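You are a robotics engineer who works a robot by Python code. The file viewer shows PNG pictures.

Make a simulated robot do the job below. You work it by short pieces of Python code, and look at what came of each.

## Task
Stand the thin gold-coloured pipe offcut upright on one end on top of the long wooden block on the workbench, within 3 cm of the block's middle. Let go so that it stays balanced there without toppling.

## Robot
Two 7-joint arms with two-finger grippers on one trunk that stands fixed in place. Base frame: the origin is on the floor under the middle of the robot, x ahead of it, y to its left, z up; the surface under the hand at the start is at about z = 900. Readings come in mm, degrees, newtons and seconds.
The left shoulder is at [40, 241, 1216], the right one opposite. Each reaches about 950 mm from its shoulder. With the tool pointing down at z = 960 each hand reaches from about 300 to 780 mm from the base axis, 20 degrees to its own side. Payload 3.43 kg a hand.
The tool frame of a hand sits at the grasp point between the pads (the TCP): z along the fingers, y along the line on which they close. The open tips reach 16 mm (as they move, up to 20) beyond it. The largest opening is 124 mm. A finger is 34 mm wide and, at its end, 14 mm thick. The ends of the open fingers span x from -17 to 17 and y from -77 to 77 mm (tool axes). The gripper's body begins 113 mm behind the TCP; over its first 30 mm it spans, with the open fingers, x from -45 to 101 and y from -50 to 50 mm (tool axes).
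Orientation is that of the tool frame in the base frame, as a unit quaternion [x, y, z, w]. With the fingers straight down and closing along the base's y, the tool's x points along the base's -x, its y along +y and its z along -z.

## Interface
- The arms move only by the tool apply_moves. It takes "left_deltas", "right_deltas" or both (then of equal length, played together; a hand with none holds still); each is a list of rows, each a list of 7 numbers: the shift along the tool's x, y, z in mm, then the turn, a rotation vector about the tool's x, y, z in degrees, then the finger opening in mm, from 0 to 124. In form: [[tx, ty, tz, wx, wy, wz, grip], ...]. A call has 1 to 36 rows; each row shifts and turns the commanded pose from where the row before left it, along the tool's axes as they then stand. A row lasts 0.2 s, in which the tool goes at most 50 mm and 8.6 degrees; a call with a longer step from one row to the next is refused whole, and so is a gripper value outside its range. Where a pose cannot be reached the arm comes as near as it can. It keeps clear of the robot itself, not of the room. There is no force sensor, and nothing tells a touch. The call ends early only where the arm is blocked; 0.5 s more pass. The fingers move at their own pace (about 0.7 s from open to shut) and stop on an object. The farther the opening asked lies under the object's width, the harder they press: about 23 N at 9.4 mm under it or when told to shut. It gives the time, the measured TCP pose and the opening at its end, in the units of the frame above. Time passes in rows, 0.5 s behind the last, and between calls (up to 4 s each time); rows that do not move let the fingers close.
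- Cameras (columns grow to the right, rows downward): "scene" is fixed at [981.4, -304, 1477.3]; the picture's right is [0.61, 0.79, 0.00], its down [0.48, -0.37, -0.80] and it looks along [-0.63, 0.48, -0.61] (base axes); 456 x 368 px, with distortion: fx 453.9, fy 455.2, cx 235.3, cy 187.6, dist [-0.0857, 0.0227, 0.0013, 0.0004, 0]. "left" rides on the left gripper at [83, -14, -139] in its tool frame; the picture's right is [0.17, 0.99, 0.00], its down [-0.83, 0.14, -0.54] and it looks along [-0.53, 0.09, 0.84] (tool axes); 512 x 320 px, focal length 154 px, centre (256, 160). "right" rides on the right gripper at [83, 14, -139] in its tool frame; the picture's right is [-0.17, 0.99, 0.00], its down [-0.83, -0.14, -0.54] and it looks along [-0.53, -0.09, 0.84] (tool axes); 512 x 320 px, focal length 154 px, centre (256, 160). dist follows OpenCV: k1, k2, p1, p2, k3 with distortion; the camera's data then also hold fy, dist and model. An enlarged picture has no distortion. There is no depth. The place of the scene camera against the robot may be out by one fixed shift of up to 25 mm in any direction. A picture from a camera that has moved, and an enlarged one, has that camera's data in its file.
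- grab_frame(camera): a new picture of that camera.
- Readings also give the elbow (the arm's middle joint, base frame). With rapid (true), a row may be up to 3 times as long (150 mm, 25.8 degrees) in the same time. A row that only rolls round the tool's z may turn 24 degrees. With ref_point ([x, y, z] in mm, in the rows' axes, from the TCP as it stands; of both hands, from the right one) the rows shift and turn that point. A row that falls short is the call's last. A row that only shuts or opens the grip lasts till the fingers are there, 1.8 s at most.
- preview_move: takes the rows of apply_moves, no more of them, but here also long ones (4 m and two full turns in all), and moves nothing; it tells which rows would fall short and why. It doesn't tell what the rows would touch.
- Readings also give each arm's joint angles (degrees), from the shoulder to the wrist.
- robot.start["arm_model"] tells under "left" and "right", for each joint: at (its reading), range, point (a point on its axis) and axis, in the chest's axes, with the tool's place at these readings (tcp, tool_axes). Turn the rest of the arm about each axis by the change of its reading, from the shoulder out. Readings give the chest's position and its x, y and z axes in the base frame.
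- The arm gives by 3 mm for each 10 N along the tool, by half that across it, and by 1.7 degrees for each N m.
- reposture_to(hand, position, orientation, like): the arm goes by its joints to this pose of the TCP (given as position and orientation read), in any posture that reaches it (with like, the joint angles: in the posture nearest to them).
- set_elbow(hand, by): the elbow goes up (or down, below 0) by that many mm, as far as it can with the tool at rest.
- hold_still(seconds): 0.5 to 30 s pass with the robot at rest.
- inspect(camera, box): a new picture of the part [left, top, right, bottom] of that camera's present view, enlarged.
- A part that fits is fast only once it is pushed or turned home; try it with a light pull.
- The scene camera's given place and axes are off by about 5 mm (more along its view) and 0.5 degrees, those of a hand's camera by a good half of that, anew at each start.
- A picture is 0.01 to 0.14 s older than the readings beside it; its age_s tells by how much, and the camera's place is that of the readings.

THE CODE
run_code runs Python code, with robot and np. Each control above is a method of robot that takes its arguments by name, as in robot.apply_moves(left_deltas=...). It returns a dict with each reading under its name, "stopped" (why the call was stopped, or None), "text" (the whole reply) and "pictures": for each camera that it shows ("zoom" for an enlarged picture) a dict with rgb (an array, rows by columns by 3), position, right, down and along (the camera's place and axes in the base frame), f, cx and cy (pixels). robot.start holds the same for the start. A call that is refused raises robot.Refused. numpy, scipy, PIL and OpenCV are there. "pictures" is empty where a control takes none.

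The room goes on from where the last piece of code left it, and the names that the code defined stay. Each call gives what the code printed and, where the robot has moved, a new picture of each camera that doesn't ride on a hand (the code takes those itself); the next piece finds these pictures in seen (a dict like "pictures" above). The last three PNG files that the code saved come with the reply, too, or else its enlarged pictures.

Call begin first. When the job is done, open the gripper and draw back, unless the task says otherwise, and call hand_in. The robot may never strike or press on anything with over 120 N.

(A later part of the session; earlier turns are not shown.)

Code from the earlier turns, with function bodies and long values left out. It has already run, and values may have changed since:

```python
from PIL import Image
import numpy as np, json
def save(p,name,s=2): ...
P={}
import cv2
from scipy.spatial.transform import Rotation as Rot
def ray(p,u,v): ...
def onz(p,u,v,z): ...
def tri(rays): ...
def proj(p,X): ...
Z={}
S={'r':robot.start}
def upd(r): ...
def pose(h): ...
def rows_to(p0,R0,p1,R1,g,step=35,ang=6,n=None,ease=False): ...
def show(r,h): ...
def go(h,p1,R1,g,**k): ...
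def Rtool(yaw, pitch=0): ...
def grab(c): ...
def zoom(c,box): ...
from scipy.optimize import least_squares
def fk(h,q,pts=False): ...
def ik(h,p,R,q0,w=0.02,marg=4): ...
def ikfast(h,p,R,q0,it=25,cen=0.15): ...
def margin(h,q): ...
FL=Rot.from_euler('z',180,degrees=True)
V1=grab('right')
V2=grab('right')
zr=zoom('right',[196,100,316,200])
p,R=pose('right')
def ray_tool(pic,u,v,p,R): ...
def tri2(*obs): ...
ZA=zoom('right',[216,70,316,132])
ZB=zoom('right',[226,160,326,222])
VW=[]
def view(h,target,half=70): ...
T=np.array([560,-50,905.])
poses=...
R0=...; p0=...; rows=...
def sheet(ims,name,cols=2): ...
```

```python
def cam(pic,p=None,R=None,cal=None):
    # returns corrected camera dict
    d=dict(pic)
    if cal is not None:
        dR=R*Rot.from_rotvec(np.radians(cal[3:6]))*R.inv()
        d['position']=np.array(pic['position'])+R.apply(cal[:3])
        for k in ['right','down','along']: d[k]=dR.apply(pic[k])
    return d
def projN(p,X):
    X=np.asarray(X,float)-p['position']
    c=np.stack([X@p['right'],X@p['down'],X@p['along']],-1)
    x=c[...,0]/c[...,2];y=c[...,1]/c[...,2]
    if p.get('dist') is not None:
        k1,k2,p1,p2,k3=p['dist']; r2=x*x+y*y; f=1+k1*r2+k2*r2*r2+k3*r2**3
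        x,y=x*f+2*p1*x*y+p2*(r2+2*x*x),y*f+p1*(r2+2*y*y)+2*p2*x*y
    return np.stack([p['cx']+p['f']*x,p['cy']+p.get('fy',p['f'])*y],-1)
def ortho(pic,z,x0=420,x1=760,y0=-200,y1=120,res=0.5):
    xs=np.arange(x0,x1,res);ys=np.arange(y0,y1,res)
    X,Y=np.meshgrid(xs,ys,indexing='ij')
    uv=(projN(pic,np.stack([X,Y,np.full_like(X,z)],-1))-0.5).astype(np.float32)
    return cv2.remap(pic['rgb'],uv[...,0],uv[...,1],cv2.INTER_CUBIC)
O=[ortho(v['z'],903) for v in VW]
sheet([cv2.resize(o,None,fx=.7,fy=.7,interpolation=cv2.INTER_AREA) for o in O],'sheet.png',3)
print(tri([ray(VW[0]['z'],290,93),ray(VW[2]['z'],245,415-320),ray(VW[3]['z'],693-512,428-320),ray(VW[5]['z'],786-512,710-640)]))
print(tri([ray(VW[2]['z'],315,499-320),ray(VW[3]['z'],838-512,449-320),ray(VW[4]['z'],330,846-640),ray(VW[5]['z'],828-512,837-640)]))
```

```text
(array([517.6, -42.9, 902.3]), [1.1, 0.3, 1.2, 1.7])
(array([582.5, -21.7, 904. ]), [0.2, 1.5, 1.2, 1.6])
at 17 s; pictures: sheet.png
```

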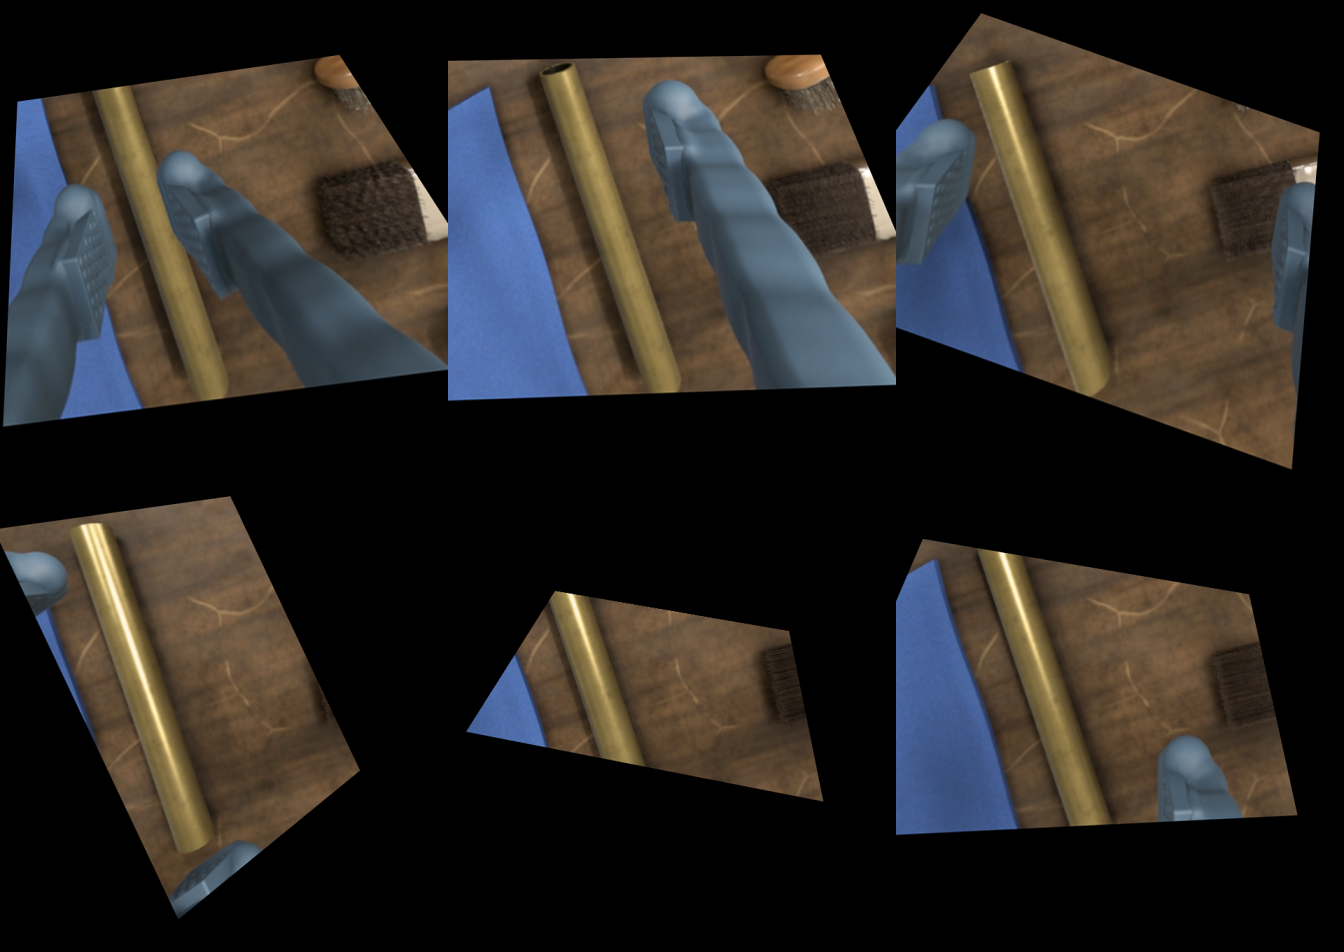

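```python
def prep(o):
    g=o.astype(np.float32).mean(2); return cv2.GaussianBlur(g,(0,0),1.2)-cv2.GaussianBlur(g,(0,0),7)
def woodmask(o):
    o=o.astype(float); m=(o[...,0]>o[...,2]+8)&(o[...,0]>40)&((o[...,0]-o[...,1])>0.13*o[...,0])
    return cv2.morphologyEx(m.astype(np.uint8),cv2.MORPH_CLOSE,np.ones((5,5),np.uint8))
def pipe_dist(x,y):
    a=np.array([470,-124.]);b=np.array([680,-57.]);u=(b-a)/np.linalg.norm(b-a); d=np.array([x,y])-a
    return abs(d[0]*u[1]-d[1]*u[0])
G=[prep(o) for o in O]; MK=[woodmask(o) for o in O]
obs=[];hw=24;sr=14
for i in range(len(O)):
  for j in range(i+1,len(O)):
    for a in range(40,640,24):
      for b in range(40,600,24):
        if MK[i][a-hw:a+hw,b-hw:b+hw].mean()<.98 or MK[j][a-hw:a+hw,b-hw:b+hw].mean()<.98: continue
        x,y=420+a*.5,-200+b*.5
        if pipe_dist(x,y)<30 or (y>25 and 520<x<625) or (x<505 and y>10): continue
        t=G[i][a-hw:a+hw,b-hw:b+hw]
        gx,gy=np.gradient(t); ev=np.linalg.eigvalsh([[np.mean(gx*gx),np.mean(gx*gy)],[np.mean(gx*gy),np.mean(gy*gy)]])
        if ev[0]<0.12: continue
        m=cv2.matchTemplate(G[j][a-hw-sr:a+hw+sr,b-hw-sr:b+hw+sr],t,cv2.TM_CCOEFF_NORMED)
        _,mx,_,(u,v)=cv2.minMaxLoc(m)
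        if mx<0.8 or min(u,v)==0 or max(u,v)==2*sr: continue
        du=0.5*(m[v,u-1]-m[v,u+1])/(m[v,u-1]-2*mx+m[v,u+1]); dv=0.5*(m[v-1,u]-m[v+1,u])/(m[v-1,u]-2*mx+m[v+1,u])
        obs.append((i,j,projN(VW[i]['z'],[x,y,903]),projN(VW[j]['z'],[x+(v+dv-sr)*.5,y+(u+du-sr)*.5,903])))
from collections import Counter
print(len(obs),Counter((o[0],o[1]) for o in obs))
def res(x):
    cams=[cam(v['z'],v['p'],v['R'],x[1:7]+x[7+6*k:13+6*k]) for k,v in enumerate(VW[:6])]
    r=[(onz(cams[i],*a,x[0])-onz(cams[j],*b,x[0]))[:2]/0.6 for i,j,a,b in obs]
    return np.r_[np.ravel(r),x[1:4]/2.5,x[4:7]/0.3,(x[7:].reshape(-1,6)/[.5,.5,.5,.15,.15,.15]).ravel()]
s=least_squares(res,np.r_[903,np.zeros(42)],loss='soft_l1',x_scale=1.0)
np.set_printoptions(precision=2)
cov=np.linalg.inv(s.jac.T@s.jac)
print(s.x[:7],np.sqrt(np.diag(cov))[:7],np.std(s.fun[:2*len(obs)])*.6); print(s.x[7:].reshape(-1,6))
BX=s.x
```

```text
470 Counter({(2, 3): 81, (2, 5): 65, (3, 5): 50, (2, 4): 45, (3, 4): 44, (0, 2): 41, (4, 5): 38, (0, 5): 26, (0, 3): 20, (1, 2): 15, (0, 1): 14, (1, 3): 12, (1, 5): 8, (0, 4): 6, (1, 4): 5})
[898.34  -1.67  -0.67   5.39  -0.32   0.47   0.06] [2.59 1.2  1.01 1.89 0.12 0.13 0.2 ] 0.3286490992616616
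[[-0.06  0.84 -0.1  -0.05  0.01 -0.06]
 [-0.07 -0.16 -0.21  0.01  0.04 -0.04]
 [ 0.24 -0.27 -0.05 -0.   -0.08  0.03]
 [ 0.05  0.01  0.06 -0.05  0.1   0.05]
 [-0.13  0.    0.16  0.06 -0.03  0.04]
 [-0.07 -0.08  0.23 -0.03  0.03  0.  ]]
at 17 s; pictures: none, as the robot has not moved
```

```python
p,R=pose('right'); full=grab('right')
TZ=[]
for sg in [-1,1]:
    c=proj(full,p+R.apply([9,69*sg,6])); print(c)
    z=zoom('right',[c[0]-43,c[1]-27,c[0]+43,c[1]+27]); TZ.append(z); save(z,f'tip{sg}.png')
```

```text
[192.64 156.77]
[320.61 137.57]
at 17 s; pictures: tip-1.png, tip1.png
```

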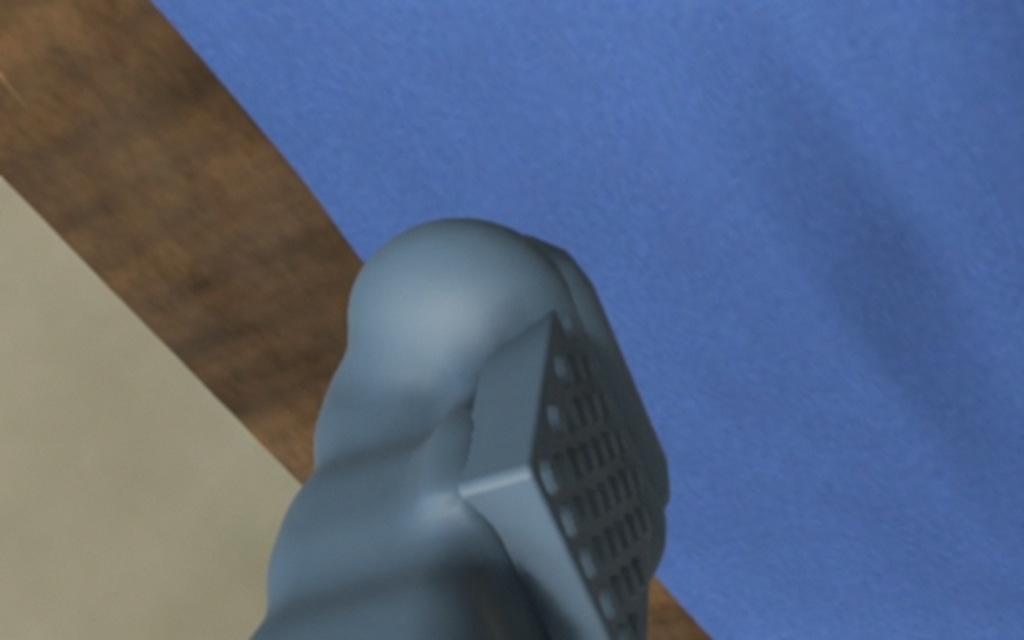

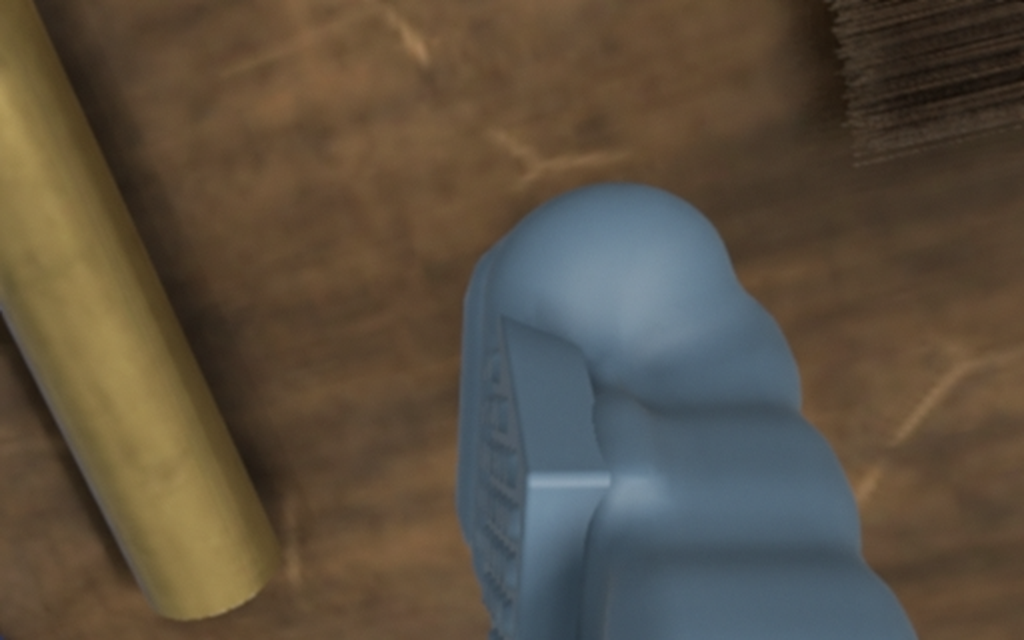

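```python
from scipy.ndimage import map_coordinates,gaussian_filter
CAL=BX[1:7]
CV=[cam(v['z'],v['p'],v['R'],BX[1:7]+BX[7+6*k:13+6*k]) for k,v in enumerate(VW[:6])]
def goldness(rgb):
    a=rgb.astype(float)+4; return (a[...,1]-0.72*a[...,0]-0.28*a[...,2])/a.mean(2)
def edges(pic,A,B,rad,ss,win=6,fn=None):
    g=gaussian_filter((fn or goldness)(pic['rgb']),0.7); out=[]; u=(B-A)/np.linalg.norm(B-A)
    for s in ss:
        X=A+(B-A)*s; n=np.cross(u,X-pic['position']); n/=np.linalg.norm(n)
        c=projN(pic,X)
        for sg in [-1,1]:
            e=projN(pic,X+sg*rad*n); t=projN(pic,X+u)-c; t/=np.linalg.norm(t); d=np.array([-t[1],t[0]]); d*=np.sign(d@(e-c))
            k=np.arange(-win,win+.01,.25); pts=e+k[:,None]*d
            H,W=g.shape
            if pts.min()<2 or pts[:,0].max()>W-2 or pts[:,1].max()>H-2: continue
            pr=map_coordinates(g,[pts[:,1]-.5,pts[:,0]-.5],order=1); dp=-np.gradient(pr); i=np.argmax(dp)
            if 1<i<len(k)-2 and dp[i]>0.003: out.append(pts[i])
    return out
A=np.array([470,-124,911.]);B=np.array([680,-57,911.]);rad=11.5
for win in [12,5]:
    E=[(k,e) for k in range(6) for e in edges(CV[k],A,B,rad,np.linspace(.05,.93,25),win)]
    RY=[ray(CV[k],*e) for k,e in E]
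    def rs(x):
        a=np.array([470,x[0],x[1]]);b=np.array([680,x[2],x[3]]);u=b-a
        return [abs((o-a)@np.cross(u,d))/np.linalg.norm(np.cross(u,d))-x[4] for o,d in RY]
    s=least_squares(rs,[A[1],A[2],B[1],B[2],rad],loss='cauchy',f_scale=.4)
    A=np.array([470,s.x[0],s.x[1]]);B=np.array([680,s.x[2],s.x[3]]);rad=s.x[4]
    print(A,B,rad,len(E),np.median(np.abs(s.fun)))
u=(B-A)/np.linalg.norm(B-A); print('yaw',np.degrees(np.arctan2(u[1],u[0])))
def on_axis(pic,uu,vv,A,u):
    o,d=ray(pic,uu,vv); t=np.linalg.lstsq(np.c_[u,-d],o-A,rcond=None)[0]; return t[0]
print('near',[on_axis(CV[1],670-512,14,A,u),on_axis(CV[2],55,388-320,A,u)])
def circle(c,u,r,n=40):
    a=np.cross(u,[0.3,0.2,1]);a/=np.linalg.norm(a);b=np.cross(u,a);t=np.linspace(0,2*np.pi,n)
    return c+r*(np.cos(t)[:,None]*a+np.sin(t)[:,None]*b)
def overlay(pic,curves,s=2):
    im=cv2.resize(pic['rgb'],None,fx=s,fy=s,interpolation=cv2.INTER_CUBIC)
    for c in curves:
        cv2.polylines(im,[((projN(pic,c)*s-.5)*16).astype(np.int32)],False,(255,0,0),1,cv2.LINE_AA,4)
    return im
sheet([overlay(CV[k],[circle(A+u*t,u,rad) for t in [-5,0,210,215,220]]) for k in [2,3]],'sheet.png',1)
```

```text
[ 470.   -122.96  910.5 ] [680.   -51.98 910.6 ] 12.788678066924128 257 0.19086795531348955
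[ 470.   -122.94  910.43] [680.   -51.97 910.81] 12.759351970525284 261 0.20152587419418033
yaw 18.672843799836823
near [np.float64(-4.626815457540972), np.float64(-4.7481210647660905)]
at 17 s; pictures: sheet.png
```

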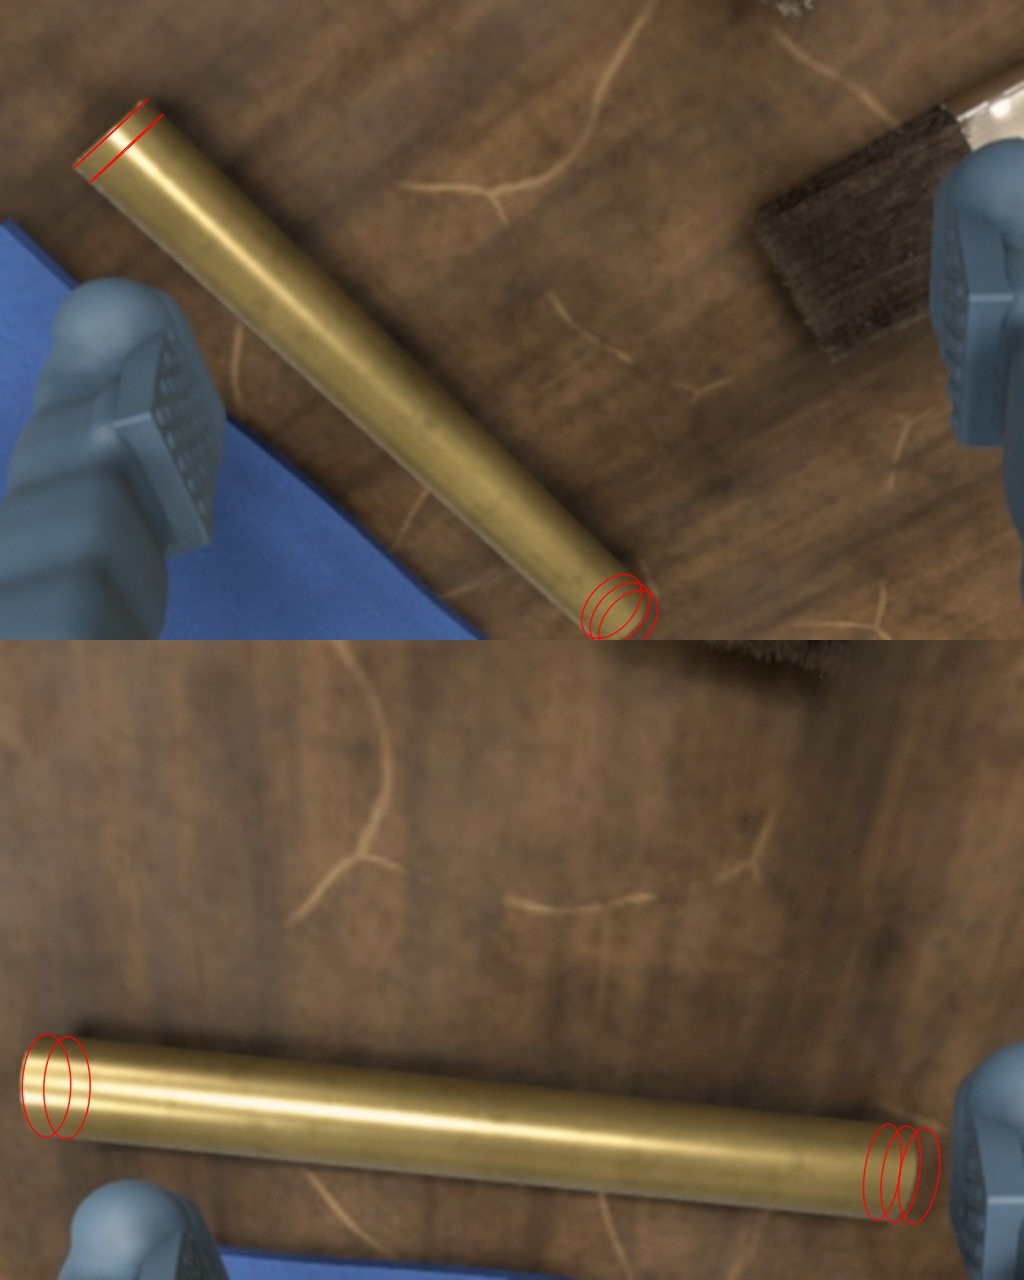

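```python
np.set_printoptions(precision=1)
U=u.copy(); PM=A+U*105; YAW=18.67
def chain(h,wps,g):
    rows=[];p0,R0=pose(h)
    for p1,R1 in wps:
        rows+=rows_to(p0,R0,p1,R1,g,n=1); p0,R0=np.array(p1,float),R1
    return rows
def sim(h,wps):
    q=np.array(S['r'][h+'_joint angles']);p0,R0=pose(h)
    for p1,R1 in wps:
        rv=(R0.inv()*R1).as_rotvec(); em=0
        for s in np.linspace(0,1,7)[1:]:
            q,e,PP=ikfast(h,p0+(np.array(p1)-p0)*s,R0*Rot.from_rotvec(rv*s),q,it=12); em=max(em,e)
        print('  ',np.round(q),round(em,1),'elbow',PP[3],'wrist',PP[5]); p0,R0=np.array(p1,float),R1
pgr=PM-8*U
for fy in [-90,-105,-120]:
    wps=[([pgr[0],pgr[1],980],Rtool(YAW)),([pgr[0],pgr[1],918],Rtool(YAW)),([pgr[0],pgr[1],1000],Rtool(YAW)),([560,-80,1080],Rtool(-30)),([560,-50,1100],Rtool(fy,-20)),([580,100,1120],Rtool(fy,-90)),([623,266,1100],Rtool(fy,-90)),([623,266,1050],Rtool(fy,-90)),([600,150,1060],Rtool(fy,-90))]
    print(fy,robot.preview_move(right_deltas=chain('right',wps,50))['text']); sim('right',wps)
wl=[([400,340,1080],Rtool(-15,5)),([420,350,1010],Rtool(-20,15))]
print(robot.preview_move(left_deltas=chain('left',wl,124))['text']); sim('left',wl)
```

```text
-90 every row is in reach
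   [ 105.   24. -111.   89. -102.   91. -165.] 0.0 elbow [ 378.1 -361.8 1296. ] wrist [ 561.9  -91.9 1225. ]
   [ 101.   23. -114.   88. -103.   84. -161.] 0.0 elbow [ 385.6 -356.1 1266.9] wrist [ 561.9  -91.9 1163. ]
   [ 108.   23. -112.   89.  -99.   91. -166.] 0.0 elbow [ 374.1 -359.5 1313.9] wrist [ 561.9  -91.9 1245. ]
   [ 112.   22. -106.   86. -101.  103. -122.] 0.0 elbow [ 367.3 -352.5 1341.2] wrist [ 560.  -80. 1325.]
   [103.  31. -91.  89. -97.  94. -60.] 0.0 elbow [ 362.8 -400.6 1290.8] wrist [ 560.1 -133.7 1330.2]
   [ 57.  24. -54.  85. -63.  52. -81.] 0.0 elbow [ 341.1 -366.3 1045.3] wrist [ 580.1 -145.  1120. ]
   [ 64.  -2. -58.  55. -62.  52. -92.] 0.0 elbow [ 376.  -202.1 1071.2] wrist [ 623.1   21.  1100. ]
   [  62.   -3.  -60.   50.  -58.   53. -101.] 0.0 elbow [ 368.  -194.8 1055.8] wrist [ 623.1   21.  1050. ]
   [ 57.  16. -60.  73. -57.  52. -93.] 0.0 elbow [ 351.5 -317.  1035.4] wrist [ 600.1  -95.  1060. ]
-105 every row is in reach
   [ 105.   24. -111.   89. -102.   91. -165.] 0.0 elbow [ 378.1 -361.8 1296. ] wrist [ 561.9  -91.9 1225. ]
   [ 101.   23. -114.   88. -103.   84. -161.] 0.0 elbow [ 385.6 -356.1 1266.9] wrist [ 561.9  -91.9 1163. ]
   [ 108.   23. -112.   89.  -99.   91. -166.] 0.0 elbow [ 374.1 -359.5 1313.9] wrist [ 561.9  -91.9 1245. ]
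   [ 112.   22. -106.   86. -101.  103. -122.] 0.0 elbow [ 367.3 -352.5 1341.2] wrist [ 560.  -80. 1325.]
   [ 103.   32.  -90.   94. -101.   91.  -40.] 0.0 elbow [ 358.3 -409.5 1290.4] wrist [ 538.4 -130.9 1330.3]
   [ 55.  29. -58. 100. -79.  27. -51.] 0.0 elbow [ 322.6 -396.2 1038.5] wrist [ 516.7 -136.7 1120.1]
   [ 60.   4. -62.  74. -79.  24. -58.] 0.0 elbow [ 366.1 -237.5 1045.5] wrist [ 559.7   29.3 1100.1]
   [ 55.   2. -61.  70. -73.  26. -71.] 0.0 elbow [ 349.6 -228.5 1017.4] wrist [ 559.7   29.3 1050. ]
   [ 53.  21. -61.  89. -71.  26. -66.] 0.0 elbow [ 329.4 -344.7 1013.6] wrist [ 536.7  -86.7 1060.1]
-120 every row is in reach
   [ 105.   24. -111.   89. -102.   91. -165.] 0.0 elbow [ 378.1 -361.8 1296. ] wrist [ 561.9  -91.9 1225. ]
   [ 101.   23. -114.   88. -103.   84. -161.] 0.0 elbow [ 385.6 -356.1 1266.9] wrist [ 561.9  -91.9 1163. ]
   [ 108.   23. -112.   89.  -99.   91. -166.] 0.0 elbow [ 374.1 -359.5 1313.9] wrist [ 561.9  -91.9 1245. ]
   [ 112.   22. -106.   86. -101.  103. -122.] 0.0 elbow [ 367.3 -352.5 1341.2] wrist [ 560.  -80. 1325.]
   [ 104.   33.  -91.   98. -106.   90.  -20.] 0.0 elbow [ 356.  -412.4 1293.7] wrist [ 518.2 -122.5 1330.3]
   [  52.   29.  -59.  111. -147.   24.   15.] 0.0 elbow [ 312.3 -397.4 1023.9] wrist [ 457.5 -112.2 1120.1]
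   [  47.   -3.  -50.   85. -146.   30.  -12.] 0.0 elbow [ 319.  -199.5  979.6] wrist [ 500.5   53.8 1100.1]
   [  42.   -3.  -49.   81. -139.   25.  -22.] 0.0 elbow [ 299.1 -196.6  958.5] wrist [ 500.5   53.8 1050.1]
   [  36.   12.  -44.  100. -134.   32.  -24.] 0.0 elbow [ 271.9 -294.1  935.1] wrist [ 477.5  -62.2 1060.1]
left hand would fall short: row 1, 2 (row 1: joint 3, 7 at its end (1 is at the shoulder); short by 9.0 mm and 2.0 degrees; another posture of the arm reaches the last pose)
   [ 132.   73. -117.  127. -111.  109. -169.] 44.9 elbow [ 148.   584.5 1291.7] wrist [ 379.4  345.5 1324.1]
   [ 126.   81. -123.  131. -118.   90. -169.] 41.0 elbow [ 115.9  599.5 1249.7] wrist [ 360.4  371.6 1246.6]
at 17 s; pictures: scene
```

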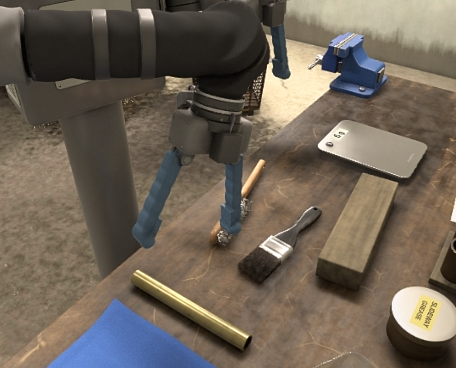

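```python
for pos in [(420,270,1030),(450,300,1030),(470,340,1030),(450,330,1080)]:
  for yaw,pit in [(0,10),(-10,10),(-20,5),(0,25)]:
    print(pos,yaw,pit,robot.preview_move(left_deltas=chain('left',[(pos,Rtool(yaw,pit))],124))['text'][:130])
```

```text
(420, 270, 1030) 0 10 every row is in reach
(420, 270, 1030) -10 10 every row is in reach
(420, 270, 1030) -20 5 every row is in reach
(420, 270, 1030) 0 25 every row is in reach
(450, 300, 1030) 0 10 every row is in reach
(450, 300, 1030) -10 10 every row is in reach
(450, 300, 1030) -20 5 every row is in reach
(450, 300, 1030) 0 25 every row is in reach
(470, 340, 1030) 0 10 every row is in reach
(470, 340, 1030) -10 10 every row is in reach
(470, 340, 1030) -20 5 left hand would fall short: row 1 (row 1: joint 3, 7 at its end (1 is at the shoulder); short by 28.0 mm and 4.0 degrees; another 
(470, 340, 1030) 0 25 every row is in reach
(450, 330, 1080) 0 10 every row is in reach
(450, 330, 1080) -10 10 every row is in reach
(450, 330, 1080) -20 5 left hand would fall short: row 1 (row 1: joint 3, 7 at its end (1 is at the shoulder); short by 29.0 mm and 5.0 degrees; another 
(450, 330, 1080) 0 25 every row is in reach
at 17 s; pictures: scene
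```

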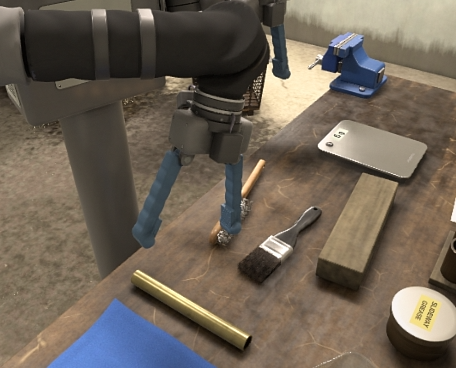

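```python
r=go('right',[pgr[0],pgr[1],1020],Rtool(YAW),60,ease=True,step=30,ang=5)
TB=np.array([620,262,935.])
lp=[([560,230,1090],Rtool(10,-5)),([660,290,1080],Rtool(25,-8)),([560,380,1070],Rtool(20,0)),([450,290,1030],Rtool(-5,20))]
print(robot.preview_move(left_deltas=chain('left',lp,124))['text'])
```

```text
right t 18.6 stopped None pos [ 560.2  -93.9 1020.1] w 60.7 
 axes x,y,z [[-0.948, -0.32, -0.004], [-0.32, 0.948, 0.001], [0.004, 0.003, -1.0]] 
 joints [95.9, 26.3, -90.7, 89.1, -121.3, 111.9, -172.3] elbow [381.1, -376.6, 1250.8]
left hand would fall short: row 2 (row 2: joint 7 at its end (1 is at the shoulder); short by 12.0 mm and 1.0 degrees; another posture of the arm reaches the last pose)
at 19 s; pictures: scene
```

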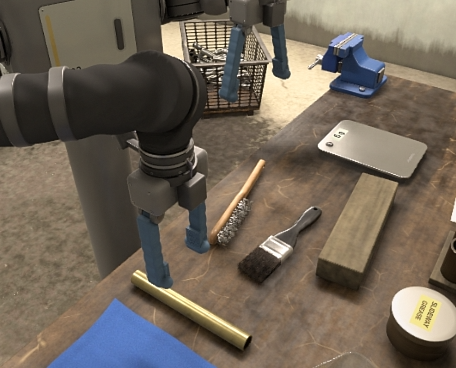

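```python
def RF(yaw,pitch=0): return Rtool(yaw,pitch)*FL
pgr=PM+8*U
wps=[([pgr[0],pgr[1],1020],Rtool(YAW-90)),([pgr[0],pgr[1],1020],RF(YAW)),([pgr[0],pgr[1],918],RF(YAW)),([pgr[0],pgr[1],1000],RF(YAW)),([570,-80,1080],RF(50)),([570,-40,1100],RF(85,20)),([600,100,1120],RF(85,90)),([623,266,1100],RF(85,90)),([623,266,1050],RF(85,90)),([612,150,1060],RF(85,90))]
print(robot.preview_move(right_deltas=chain('right',wps,50))['text']); sim('right',wps)
lp=[([560,230,1090],Rtool(10,-5)),([640,290,1070],Rtool(35,0)),([560,380,1070],Rtool(25,0)),([450,290,1030],Rtool(-5,20))]
t=robot.preview_move(left_deltas=chain('left',lp,124))['text']; print(t)
if 'every' in t:
    for p1,R1 in lp:
        r=go('left',p1,R1,124,ease=True,step=30,ang=5)
        view('left',TB,105)
    sheet([v['z']['rgb'] for v in VW[6:]],'sheet.png')
```

```text
every row is in reach
   [ 101.   23.  -98.   84. -113.  106.  -82.] 0.0 elbow [ 383.3 -358.7 1275.9] wrist [ 577.1  -86.7 1265. ]
   [ 100.   24.  -98.   84. -114.  106.    8.] 0.0 elbow [ 383.5 -358.9 1274.4] wrist [ 577.2  -86.7 1265. ]
   [  93.   23. -103.   84. -114.   94.   14.] 0.0 elbow [ 389.4 -355.4 1227.7] wrist [ 577.2  -86.7 1163. ]
   [ 102.   23. -103.   85. -109.  100.   10.] 0.0 elbow [ 383.3 -356.7 1279.5] wrist [ 577.2  -86.7 1245. ]
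   [ 110.   22. -103.   83. -104.  105.  -25.] 0.0 elbow [ 371.9 -348.9 1331.8] wrist [ 570.1  -79.9 1325. ]
   [104.  29. -92.  88. -96.  92. -54.] 0.0 elbow [ 366.1 -391.3 1295.4] wrist [ 562.8 -123.4 1330.2]
   [ 57.  24. -54.  86. -65.  47. -77.] 0.0 elbow [ 340.5 -365.8 1044.1] wrist [ 578.7 -144.1 1120. ]
   [ 62.   0. -59.  62. -65.  42. -83.] 0.0 elbow [ 371.5 -216.6 1058.1] wrist [ 601.7   21.9 1100. ]
   [ 59.  -1. -60.  58. -61.  44. -92.] 0.0 elbow [ 361.2 -209.9 1039.3] wrist [ 601.7   21.9 1050. ]
   [ 56.  17. -59.  76. -59.  45. -88.] 0.0 elbow [ 346.7 -320.2 1028.7] wrist [ 590.7  -94.1 1060. ]
every row is in reach
left t 20.6 stopped None pos [ 559.8  230.  1089. ] w 124.0 
 axes x,y,z [[-0.981, -0.171, 0.09], [-0.172, 0.985, -0.0], [-0.089, -0.016, -0.996]] 
 joints [101.7, 39.8, -89.1, 86.0, -122.5, 127.2, -167.7] elbow [335.2, 453.2, 1277.6]
  target px [259.7 152.2]
left t 22.9 stopped None pos [ 637.7  291.2 1071.1] w 124.0 
 axes x,y,z [[-0.817, -0.576, 0.004], [-0.576, 0.817, 0.001], [-0.004, -0.001, -1.0]] 
 joints [99.3, 37.7, -89.4, 69.7, -127.5, 122.2, -154.7] elbow [346.3, 440.4, 1265.2]
  target px [251.1  97. ]
left t 24.8 stopped None pos [ 561.   380.2 1068.6] w 124.0 
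 axes x,y,z [[-0.907, -0.422, -0.004], [-0.422, 0.907, -0.001], [0.004, 0.001, -1.0]] 
 joints [100.8, 56.3, -90.0, 88.1, -126.8, 122.7, -165.3] elbow [264.8, 529.2, 1259.9]
  target px [180.7 107.3]
left t 27.5 stopped None pos [ 450.4  289.1 1030.2] w 124.0 
 axes x,y,z [[-0.935, 0.085, -0.345], [0.092, 0.996, -0.006], [0.343, -0.037, -0.938]] 
 joints [92.5, 71.3, -83.9, 133.6, -131.9, 101.6, -154.0] elbow [187.1, 577.9, 1226.3]
  target px [241.3 168.3]
at 28 s; pictures: scene, sheet.png
```

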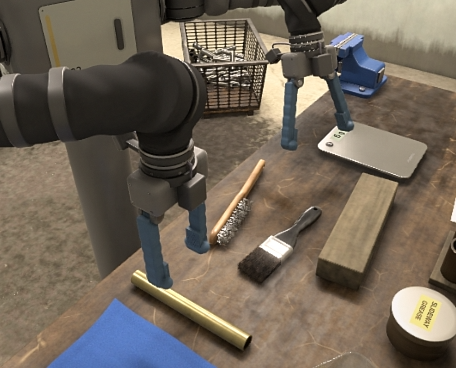

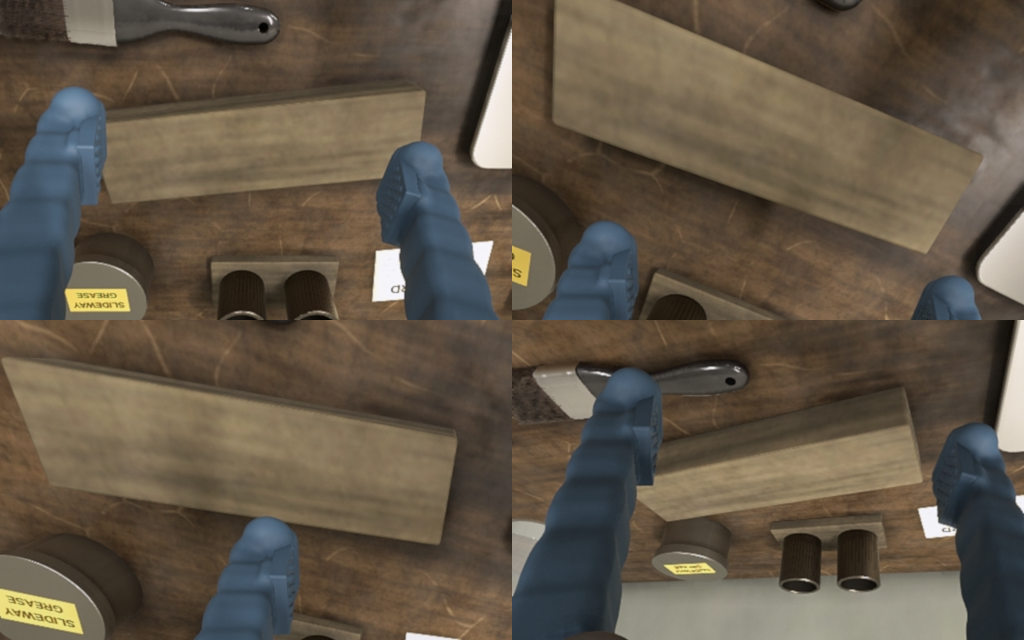

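```python
L=[v['z'] for v in VW[6:10]]
# corners: a near-right, b far-right, c far-left, d near-left (top); lower-case+0 bottom
ob={'a':[(2,1,357-320)],'b':[(0,112,204),(1,553-512,122),(2,51,485-320),(3,665-512,521-320)],
'c':[(1,929-512,253),(2,440,544-320),(3,921-512,482-320)],'d':[(0,425,92),(1,983-512,157),(2,457,436-320),(3,912-512,423-320)],'d0':[(3,904-512,387-320)]}
for k in 'bcd': print(k,tri([ray(L[i],u_,v_) for i,u_,v_ in ob[k]]))
sc={'a':(77,258),'b':(197,297),'c':(292,60),'d':(196,35),'a0':(73,303),'b0':(186,343)}
def corners(x):
    cx,cy,zt,th,l,w,zb=x[:7]; e=np.array([np.cos(th),np.sin(th)]);f=np.array([-e[1],e[0]]);C={}
    for k,(i,j) in dict(a=(-1,-1),b=(1,-1),c=(1,1),d=(-1,1)).items():
        q=np.array([cx,cy])+e*i*w/2+f*j*l/2; C[k]=np.r_[q,zt]; C[k+'0']=np.r_[q,zb]
    return C
def rb(x):
    C=corners(x); r=[]
    for k,l in ob.items():
        for i,u_,v_ in l:
            o,d=ray(cam(L[i],None,VW[6+i]['R'],x[7:13]),u_,v_); r+=list(np.cross(C[k]-o,d)/1.2)
    for k,(u_,v_) in sc.items():
        o,d=ray(Z['block'],u_,v_); r+=list(np.cross(C[k]-o-x[13:16],d)/1.2)
    return np.r_[r,x[7:10]/3,x[10:13]/.3,x[13:16]/15,(x[6]-899)/2]
s=least_squares(rb,np.r_[620,262,940,0.43,280,76,899,np.zeros(9)])
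print(s.x,np.degrees(s.x[3]),np.sqrt(np.diag(np.linalg.inv(s.jac.T@s.jac))),np.abs(s.fun).max())
BLK=s.x.copy()
r=go('right',[pgr[0],pgr[1],1020],Rtool(YAW-90),60,ease=False,step=30,ang=8)
r=go('right',[pgr[0],pgr[1],1020],RF(YAW),60,ease=False,step=30,ang=8)
z=view('right',PM,90); save(z,'zr.png')
```

```text
b (array([695.7, 149.9, 947.6]), [1.0, 0.8, 0.3, 0.4])
c (array([580.8, 392.9, 947.2]), [1.1, 0.7, 1.0])
d (array([515.7, 363.5, 943. ]), [1.3, 2.1, 2.8, 3.7])
[608.8 254.2 942.1   0.4 269.5  73.4 901.1  -3.5  -2.6   4.   -0.1   0.2   0.2 -23.2  -0.9   1.3] 24.769336935582814 [1.6 1.9 1.7 0.  1.6 0.7 1.6 1.7 2.  2.1 0.2 0.2 0.2 3.3 5.1 4.4] 1.5624723943914276
right t 31.0 stopped None pos [ 578.7  -85.3 1019.4] w 60.7 
 axes x,y,z [[-0.327, 0.945, 0.0], [0.945, 0.327, 0.0], [0.0, 0.0, -1.0]] 
 joints [88.8, 22.9, -80.4, 83.6, -134.6, 122.8, -91.0] elbow [388.0, -355.6, 1214.6]
right t 33.9 stopped None pos [ 577.2  -86.1 1021.5] w 60.7 
 axes x,y,z [[0.947, 0.322, 0.003], [0.322, -0.947, -0.004], [0.001, 0.004, -1.0]] 
 joints [85.6, 22.8, -75.4, 84.4, -141.1, 128.0, -3.9] elbow [391.4, -357.2, 1196.5]
  target px [258.1 126.3]
at 34 s; pictures: scene, zr.png
```

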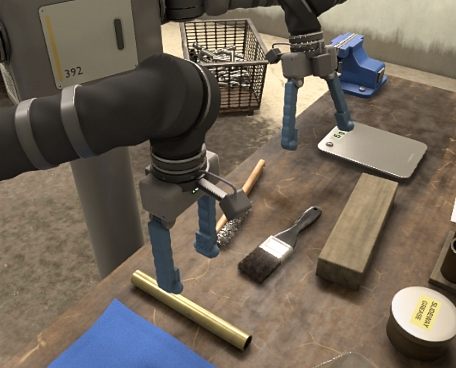

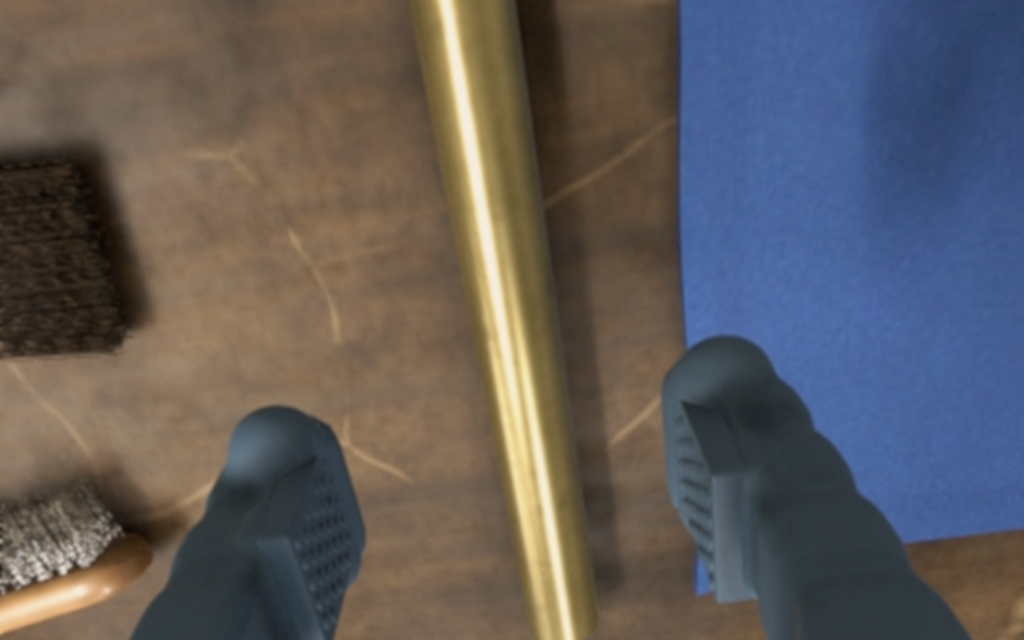

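```python
def match(i,j,Gi,Gj,Mi,Mj):
    out=[]
    for a in range(40,640,24):
      for b in range(40,600,24):
        if Mi[a-hw:a+hw,b-hw:b+hw].mean()<.98 or Mj[a-hw:a+hw,b-hw:b+hw].mean()<.98: continue
        x,y=420+a*.5,-200+b*.5
        if pipe_dist(x,y)<30 or (y>25 and 520<x<625) or (x<505 and y>10): continue
        t=Gi[a-hw:a+hw,b-hw:b+hw]
        gx,gy=np.gradient(t); ev=np.linalg.eigvalsh([[np.mean(gx*gx),np.mean(gx*gy)],[np.mean(gx*gy),np.mean(gy*gy)]])
        if ev[0]<0.12: continue
        m=cv2.matchTemplate(Gj[a-hw-sr:a+hw+sr,b-hw-sr:b+hw+sr],t,cv2.TM_CCOEFF_NORMED)
        _,mx,_,(u,v)=cv2.minMaxLoc(m)
        if mx<0.8 or min(u,v)==0 or max(u,v)==2*sr: continue
        du=0.5*(m[v,u-1]-m[v,u+1])/(m[v,u-1]-2*mx+m[v,u+1]); dv=0.5*(m[v-1,u]-m[v+1,u])/(m[v-1,u]-2*mx+m[v+1,u])
        out.append((i,j,projN(RV[i]['z'],[x,y,903]),projN(RV[j]['z'],[x+(v+dv-sr)*.5,y+(u+du-sr)*.5,903])))
    return out
RV=VW[:6]+[VW[-1]]
r=go('right',[pgr[0],pgr[1],960],RF(YAW),44,ease=True,step=20)
z=view('right',PM,130); RV.append(VW[-1])
for j in [6,7]:
    o=ortho(RV[j]['z'],903); G.append(prep(o)); MK.append(woodmask(o))
    for i in range(j): obs+=match(i,j,G[i],G[j],MK[i],MK[j])
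print(Counter((o[0],o[1]) for o in obs))
def res(x):
    cams=[cam(v['z'],v['p'],v['R'],x[1:7]+x[7+6*k:13+6*k]) for k,v in enumerate(RV)]
    r=[(onz(cams[i],*a,x[0])-onz(cams[j],*b,x[0]))[:2]/0.8 for i,j,a,b in obs]
    return np.r_[np.ravel(r),x[1:4]/2.5,x[4:7]/0.3,(x[7:].reshape(-1,6)/[.7,.7,.7,.15,.15,.15]).ravel()]
s=least_squares(res,np.r_[BX,np.zeros(12)],max_nfev=8)
np.set_printoptions(precision=2)
print(s.x[:7],np.sqrt(np.diag(np.linalg.inv(s.jac.T@s.jac)))[:7]); print(s.x[7:].reshape(-1,6))
BX2=s.x; CAL=BX2[1:7]
CV=[cam(v['z'],v['p'],v['R'],BX2[1:7]+BX2[7+6*k:13+6*k]) for k,v in enumerate(RV)]
for win in [10,5]:
    E=[(k,e) for k in range(8) for e in edges(CV[k],A,B,rad,np.linspace(.05,.93,25),win)]
    RY=[ray(CV[k],*e) for k,e in E]
    s=least_squares(rs,[A[1],A[2],B[1],B[2],rad],loss='cauchy',f_scale=.4)
    A=np.array([470,s.x[0],s.x[1]]);B=np.array([680,s.x[2],s.x[3]]);rad=s.x[4]
print(A,B,rad); U=(B-A)/np.linalg.norm(B-A); print(np.degrees(np.arctan2(U[1],U[0])))
p,R=pose('right'); print('pipe mid in tool',R.inv().apply(A+105*U-p))
save(z,'zr.png')
```

```text
right t 35.7 stopped None pos [577.2 -88.7 959.4] w 43.3 
 axes x,y,z [[0.95, 0.312, -0.006], [0.312, -0.95, 0.001], [-0.006, -0.003, -1.0]] 
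 joints [79.7, 22.8, -76.4, 84.3, -142.7, 122.6, -1.0] elbow [384.3, -351.5, 1160.4]
  target px [257.3 142.5]
Counter({(2, 3): 81, (2, 5): 65, (3, 5): 50, (2, 4): 45, (3, 4): 44, (0, 2): 41, (2, 6): 39, (3, 6): 39, (4, 5): 38, (4, 6): 33, (5, 6): 31, (0, 5): 26, (0, 3): 20, (1, 2): 15, (0, 1): 14, (1, 6): 13, (1, 3): 12, (6, 7): 10, (1, 5): 8, (0, 6): 7, (0, 4): 6, (1, 4): 5, (2, 7): 5, (1, 7): 4, (3, 7): 4, (0, 7): 2, (5, 7): 2})
[901.3   -2.09  -1.82   3.13  -0.27   0.45  -0.06] [2.23 0.79 0.63 1.62 0.1  0.1  0.2 ]
[[ 0.03  0.88 -0.13 -0.1   0.06 -0.07]
 [ 0.08 -0.13 -0.3  -0.02  0.11 -0.03]
 [ 0.22 -0.66  0.32 -0.06 -0.05  0.01]
 [-0.19  0.2   0.36 -0.05  0.08 -0.01]
 [-0.23  0.2   0.36  0.02 -0.01 -0.01]
 [-0.1  -0.29  0.82  0.05  0.07 -0.05]
 [-0.16  0.24 -0.38 -0.   -0.05  0.04]
 [ 0.18 -0.57 -0.79  0.1  -0.1   0.1 ]]
[ 470.   -124.03  913.37] [680.   -52.63 913.27] 12.714482585229774
18.779150355002912
pipe mid in tool [-7.86 -0.88 45.91]
at 36 s; pictures: scene, zr.png
```

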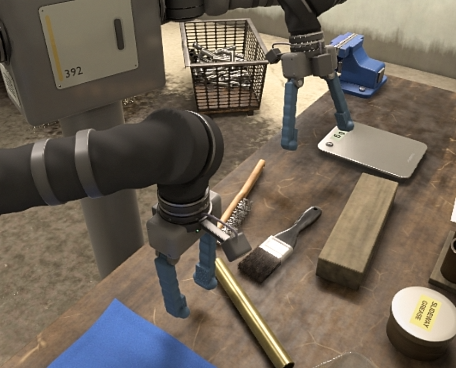

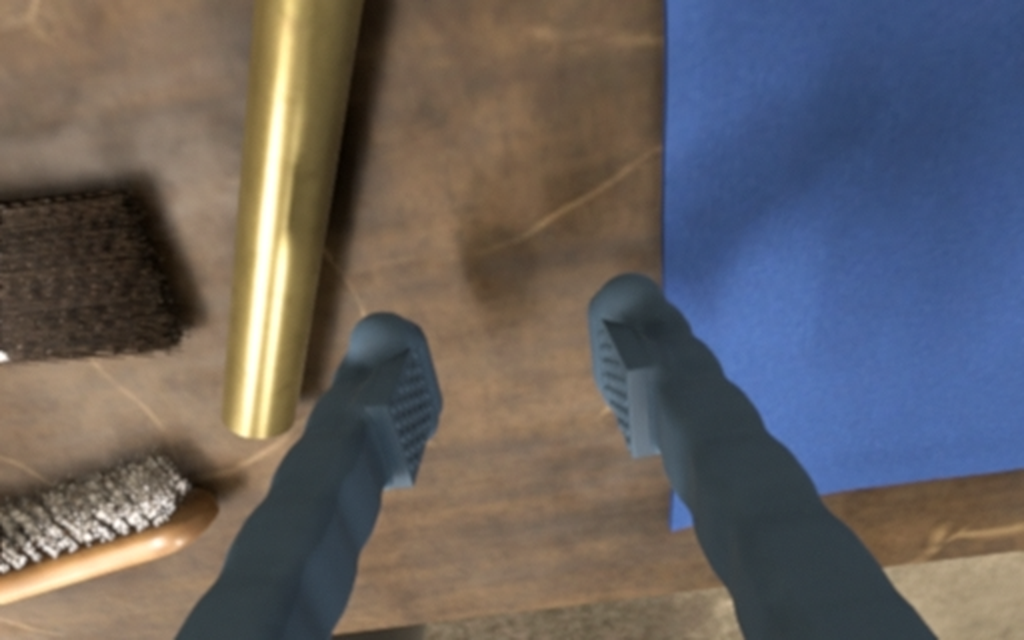

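```python
s1=grab('scene')
p,R=pose('right')
r=go('right',p+[0,0,70],R,44,ease=True,step=20)
s2=grab('scene'); upd(robot.hold_still(seconds=2)); s3=grab('scene')
sheet([P['scene']['rgb'],s1['rgb'],s2['rgb'],s3['rgb']],'sheet.png')
f=grab('right'); save(f,'right.png')
```

```text
right t 37.6 stopped None pos [ 576.1  -85.8 1028.8] w 43.3 
 axes x,y,z [[0.95, 0.312, -0.005], [0.312, -0.95, 0.003], [-0.003, -0.005, -1.0]] 
 joints [87.6, 22.6, -76.9, 83.7, -139.1, 127.8, -3.2] elbow [394.5, -357.3, 1208.4]
at 40 s; pictures: scene, sheet.png, right.png
```

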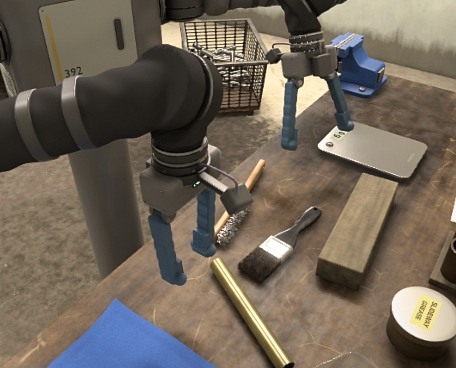

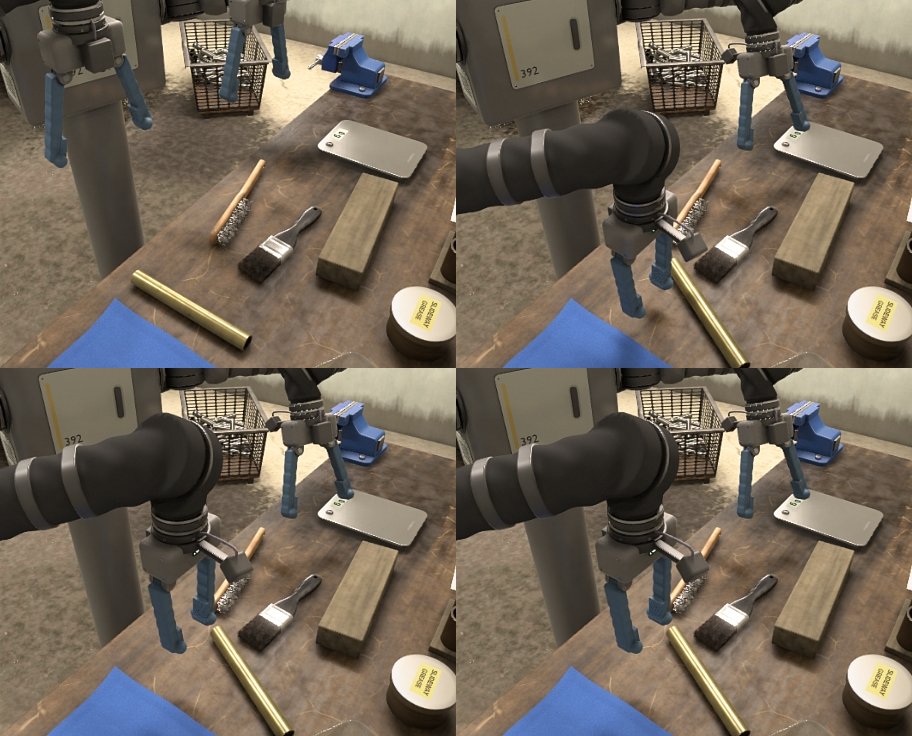

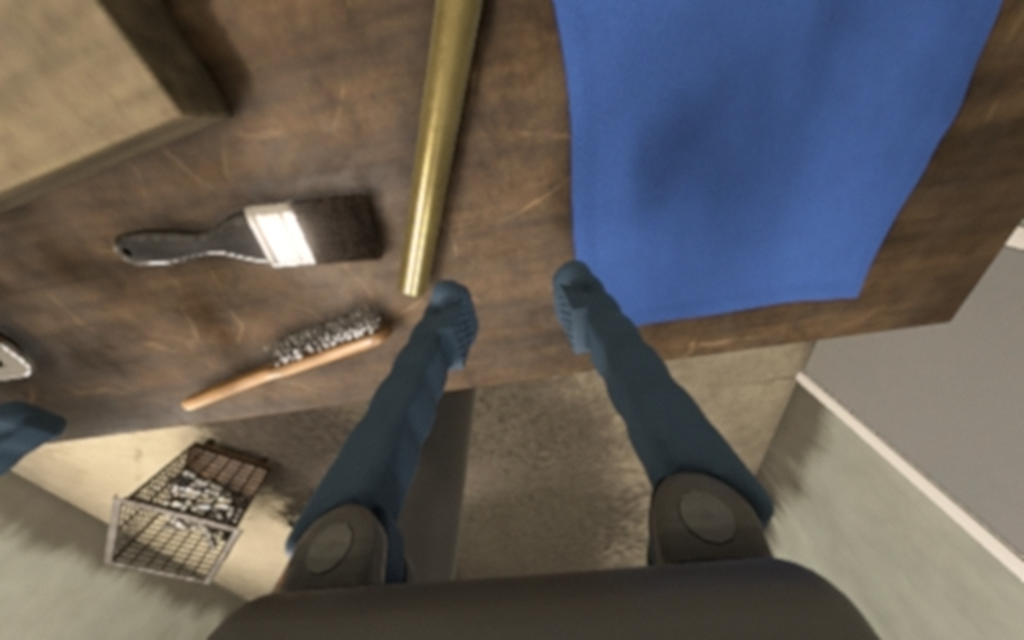

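```python
p,R=pose('right'); fc=cam(f,p,R,CAL); ZP=913.3
n0=onz(fc,412/2,288/2,ZP); n1=onz(fc,458/2,2/2,ZP); print(n0,n1)
sc3=dict(s3); sc3['position']=s3['position']+BLK[13:16]
print('scene',onz(sc3,217,262,ZP),onz(sc3,287,366,ZP))
lf=grab('left'); pl,Rl=pose('left'); save(lf,'left.png')
U=(n1-n0)/np.linalg.norm(n1-n0); YAW=np.degrees(np.arctan2(U[1],U[0])); PM=n0+U*110; print(YAW,PM)
print('jug base',onz(cam(V1,None,Rtool(18,20),CAL),486/2,376/2,901),onz(cam(V2,None,Rtool(18,5),CAL),498/2,466/2,901))
print('jug rim L',tri2((V1,433,478),(P['right'],503,520)),'R',tri2((V1,535,475),(P['right'],577,515)))
wps=[([PM[0]-20,PM[1],1040],Rtool(YAW-90)),([PM[0]-8,PM[1],1020],Rtool(YAW)),([PM[0]-8,PM[1],918],Rtool(YAW)),([PM[0]-8,PM[1],1000],Rtool(YAW)),([580,-40,1080],Rtool(-30)),([570,-40,1100],Rtool(-95,-20)),([600,100,1120],RF(85,90)),([609,254,1100],RF(85,90)),([609,254,1050],RF(85,90))]
print(robot.preview_move(right_deltas=chain('right',wps,50))['text']); sim('right',wps)
```

```text
[521.2   -3.34 913.3 ] [712.39 -33.57 913.3 ]
scene [515.8   -4.12 913.3 ] [731.61 -41.67 913.3 ]
-8.986270711180051 [629.85 -20.52 913.3 ]
jug base [850.81 -83.97 901.  ] [859.4 -82.5 901. ]
jug rim L (array([ 854.23, -144.28, 1039.85]), [2.8, 2.8]) R (array([ 838.74,  -25.47, 1042.01]), [1.7, 1.7])
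every row is in reach
   [ 103.   11. -100.   68. -109.  106.  -59.] 0.0 elbow [ 398.14 -278.88 1290.49] wrist [ 609.92  -20.46 1285.  ]
   [ 104.    9. -106.   65. -102.  100. -149.] 0.0 elbow [ 398.37 -267.23 1294.22] wrist [ 621.88  -20.53 1265.  ]
   [  95.    8. -108.   65. -105.   91. -144.] 0.0 elbow [ 406.49 -265.64 1235.05] wrist [ 621.88  -20.52 1163.  ]
   [ 102.    9. -107.   65. -102.   98. -148.] 0.0 elbow [ 400.42 -267.71 1284.05] wrist [ 621.88  -20.53 1245.  ]
   [ 110.   15. -104.   77. -102.  105. -124.] 0.0 elbow [ 381.56 -308.67 1334.2 ] wrist [ 580.03  -39.99 1325.  ]
   [103.  29. -90.  88. -99.  94. -54.] 0.0 elbow [ 367.74 -391.49 1288.26] wrist [ 562.77 -123.41 1330.25]
   [ 56.  23. -53.  86. -67.  48. -76.] 0.0 elbow [ 339.23 -362.86 1039.75] wrist [ 578.71 -144.07 1120.04]
   [ 60.   3. -58.  68. -68.  41. -78.] 0.0 elbow [ 366.9  -235.24 1047.14] wrist [ 587.71    9.93 1100.04]
   [ 57.   2. -59.  65. -64.  42. -88.] 0.0 elbow [ 355.25 -228.98 1026.55] wrist [ 587.71    9.93 1050.02]
at 40 s; pictures: scene, left.png
```

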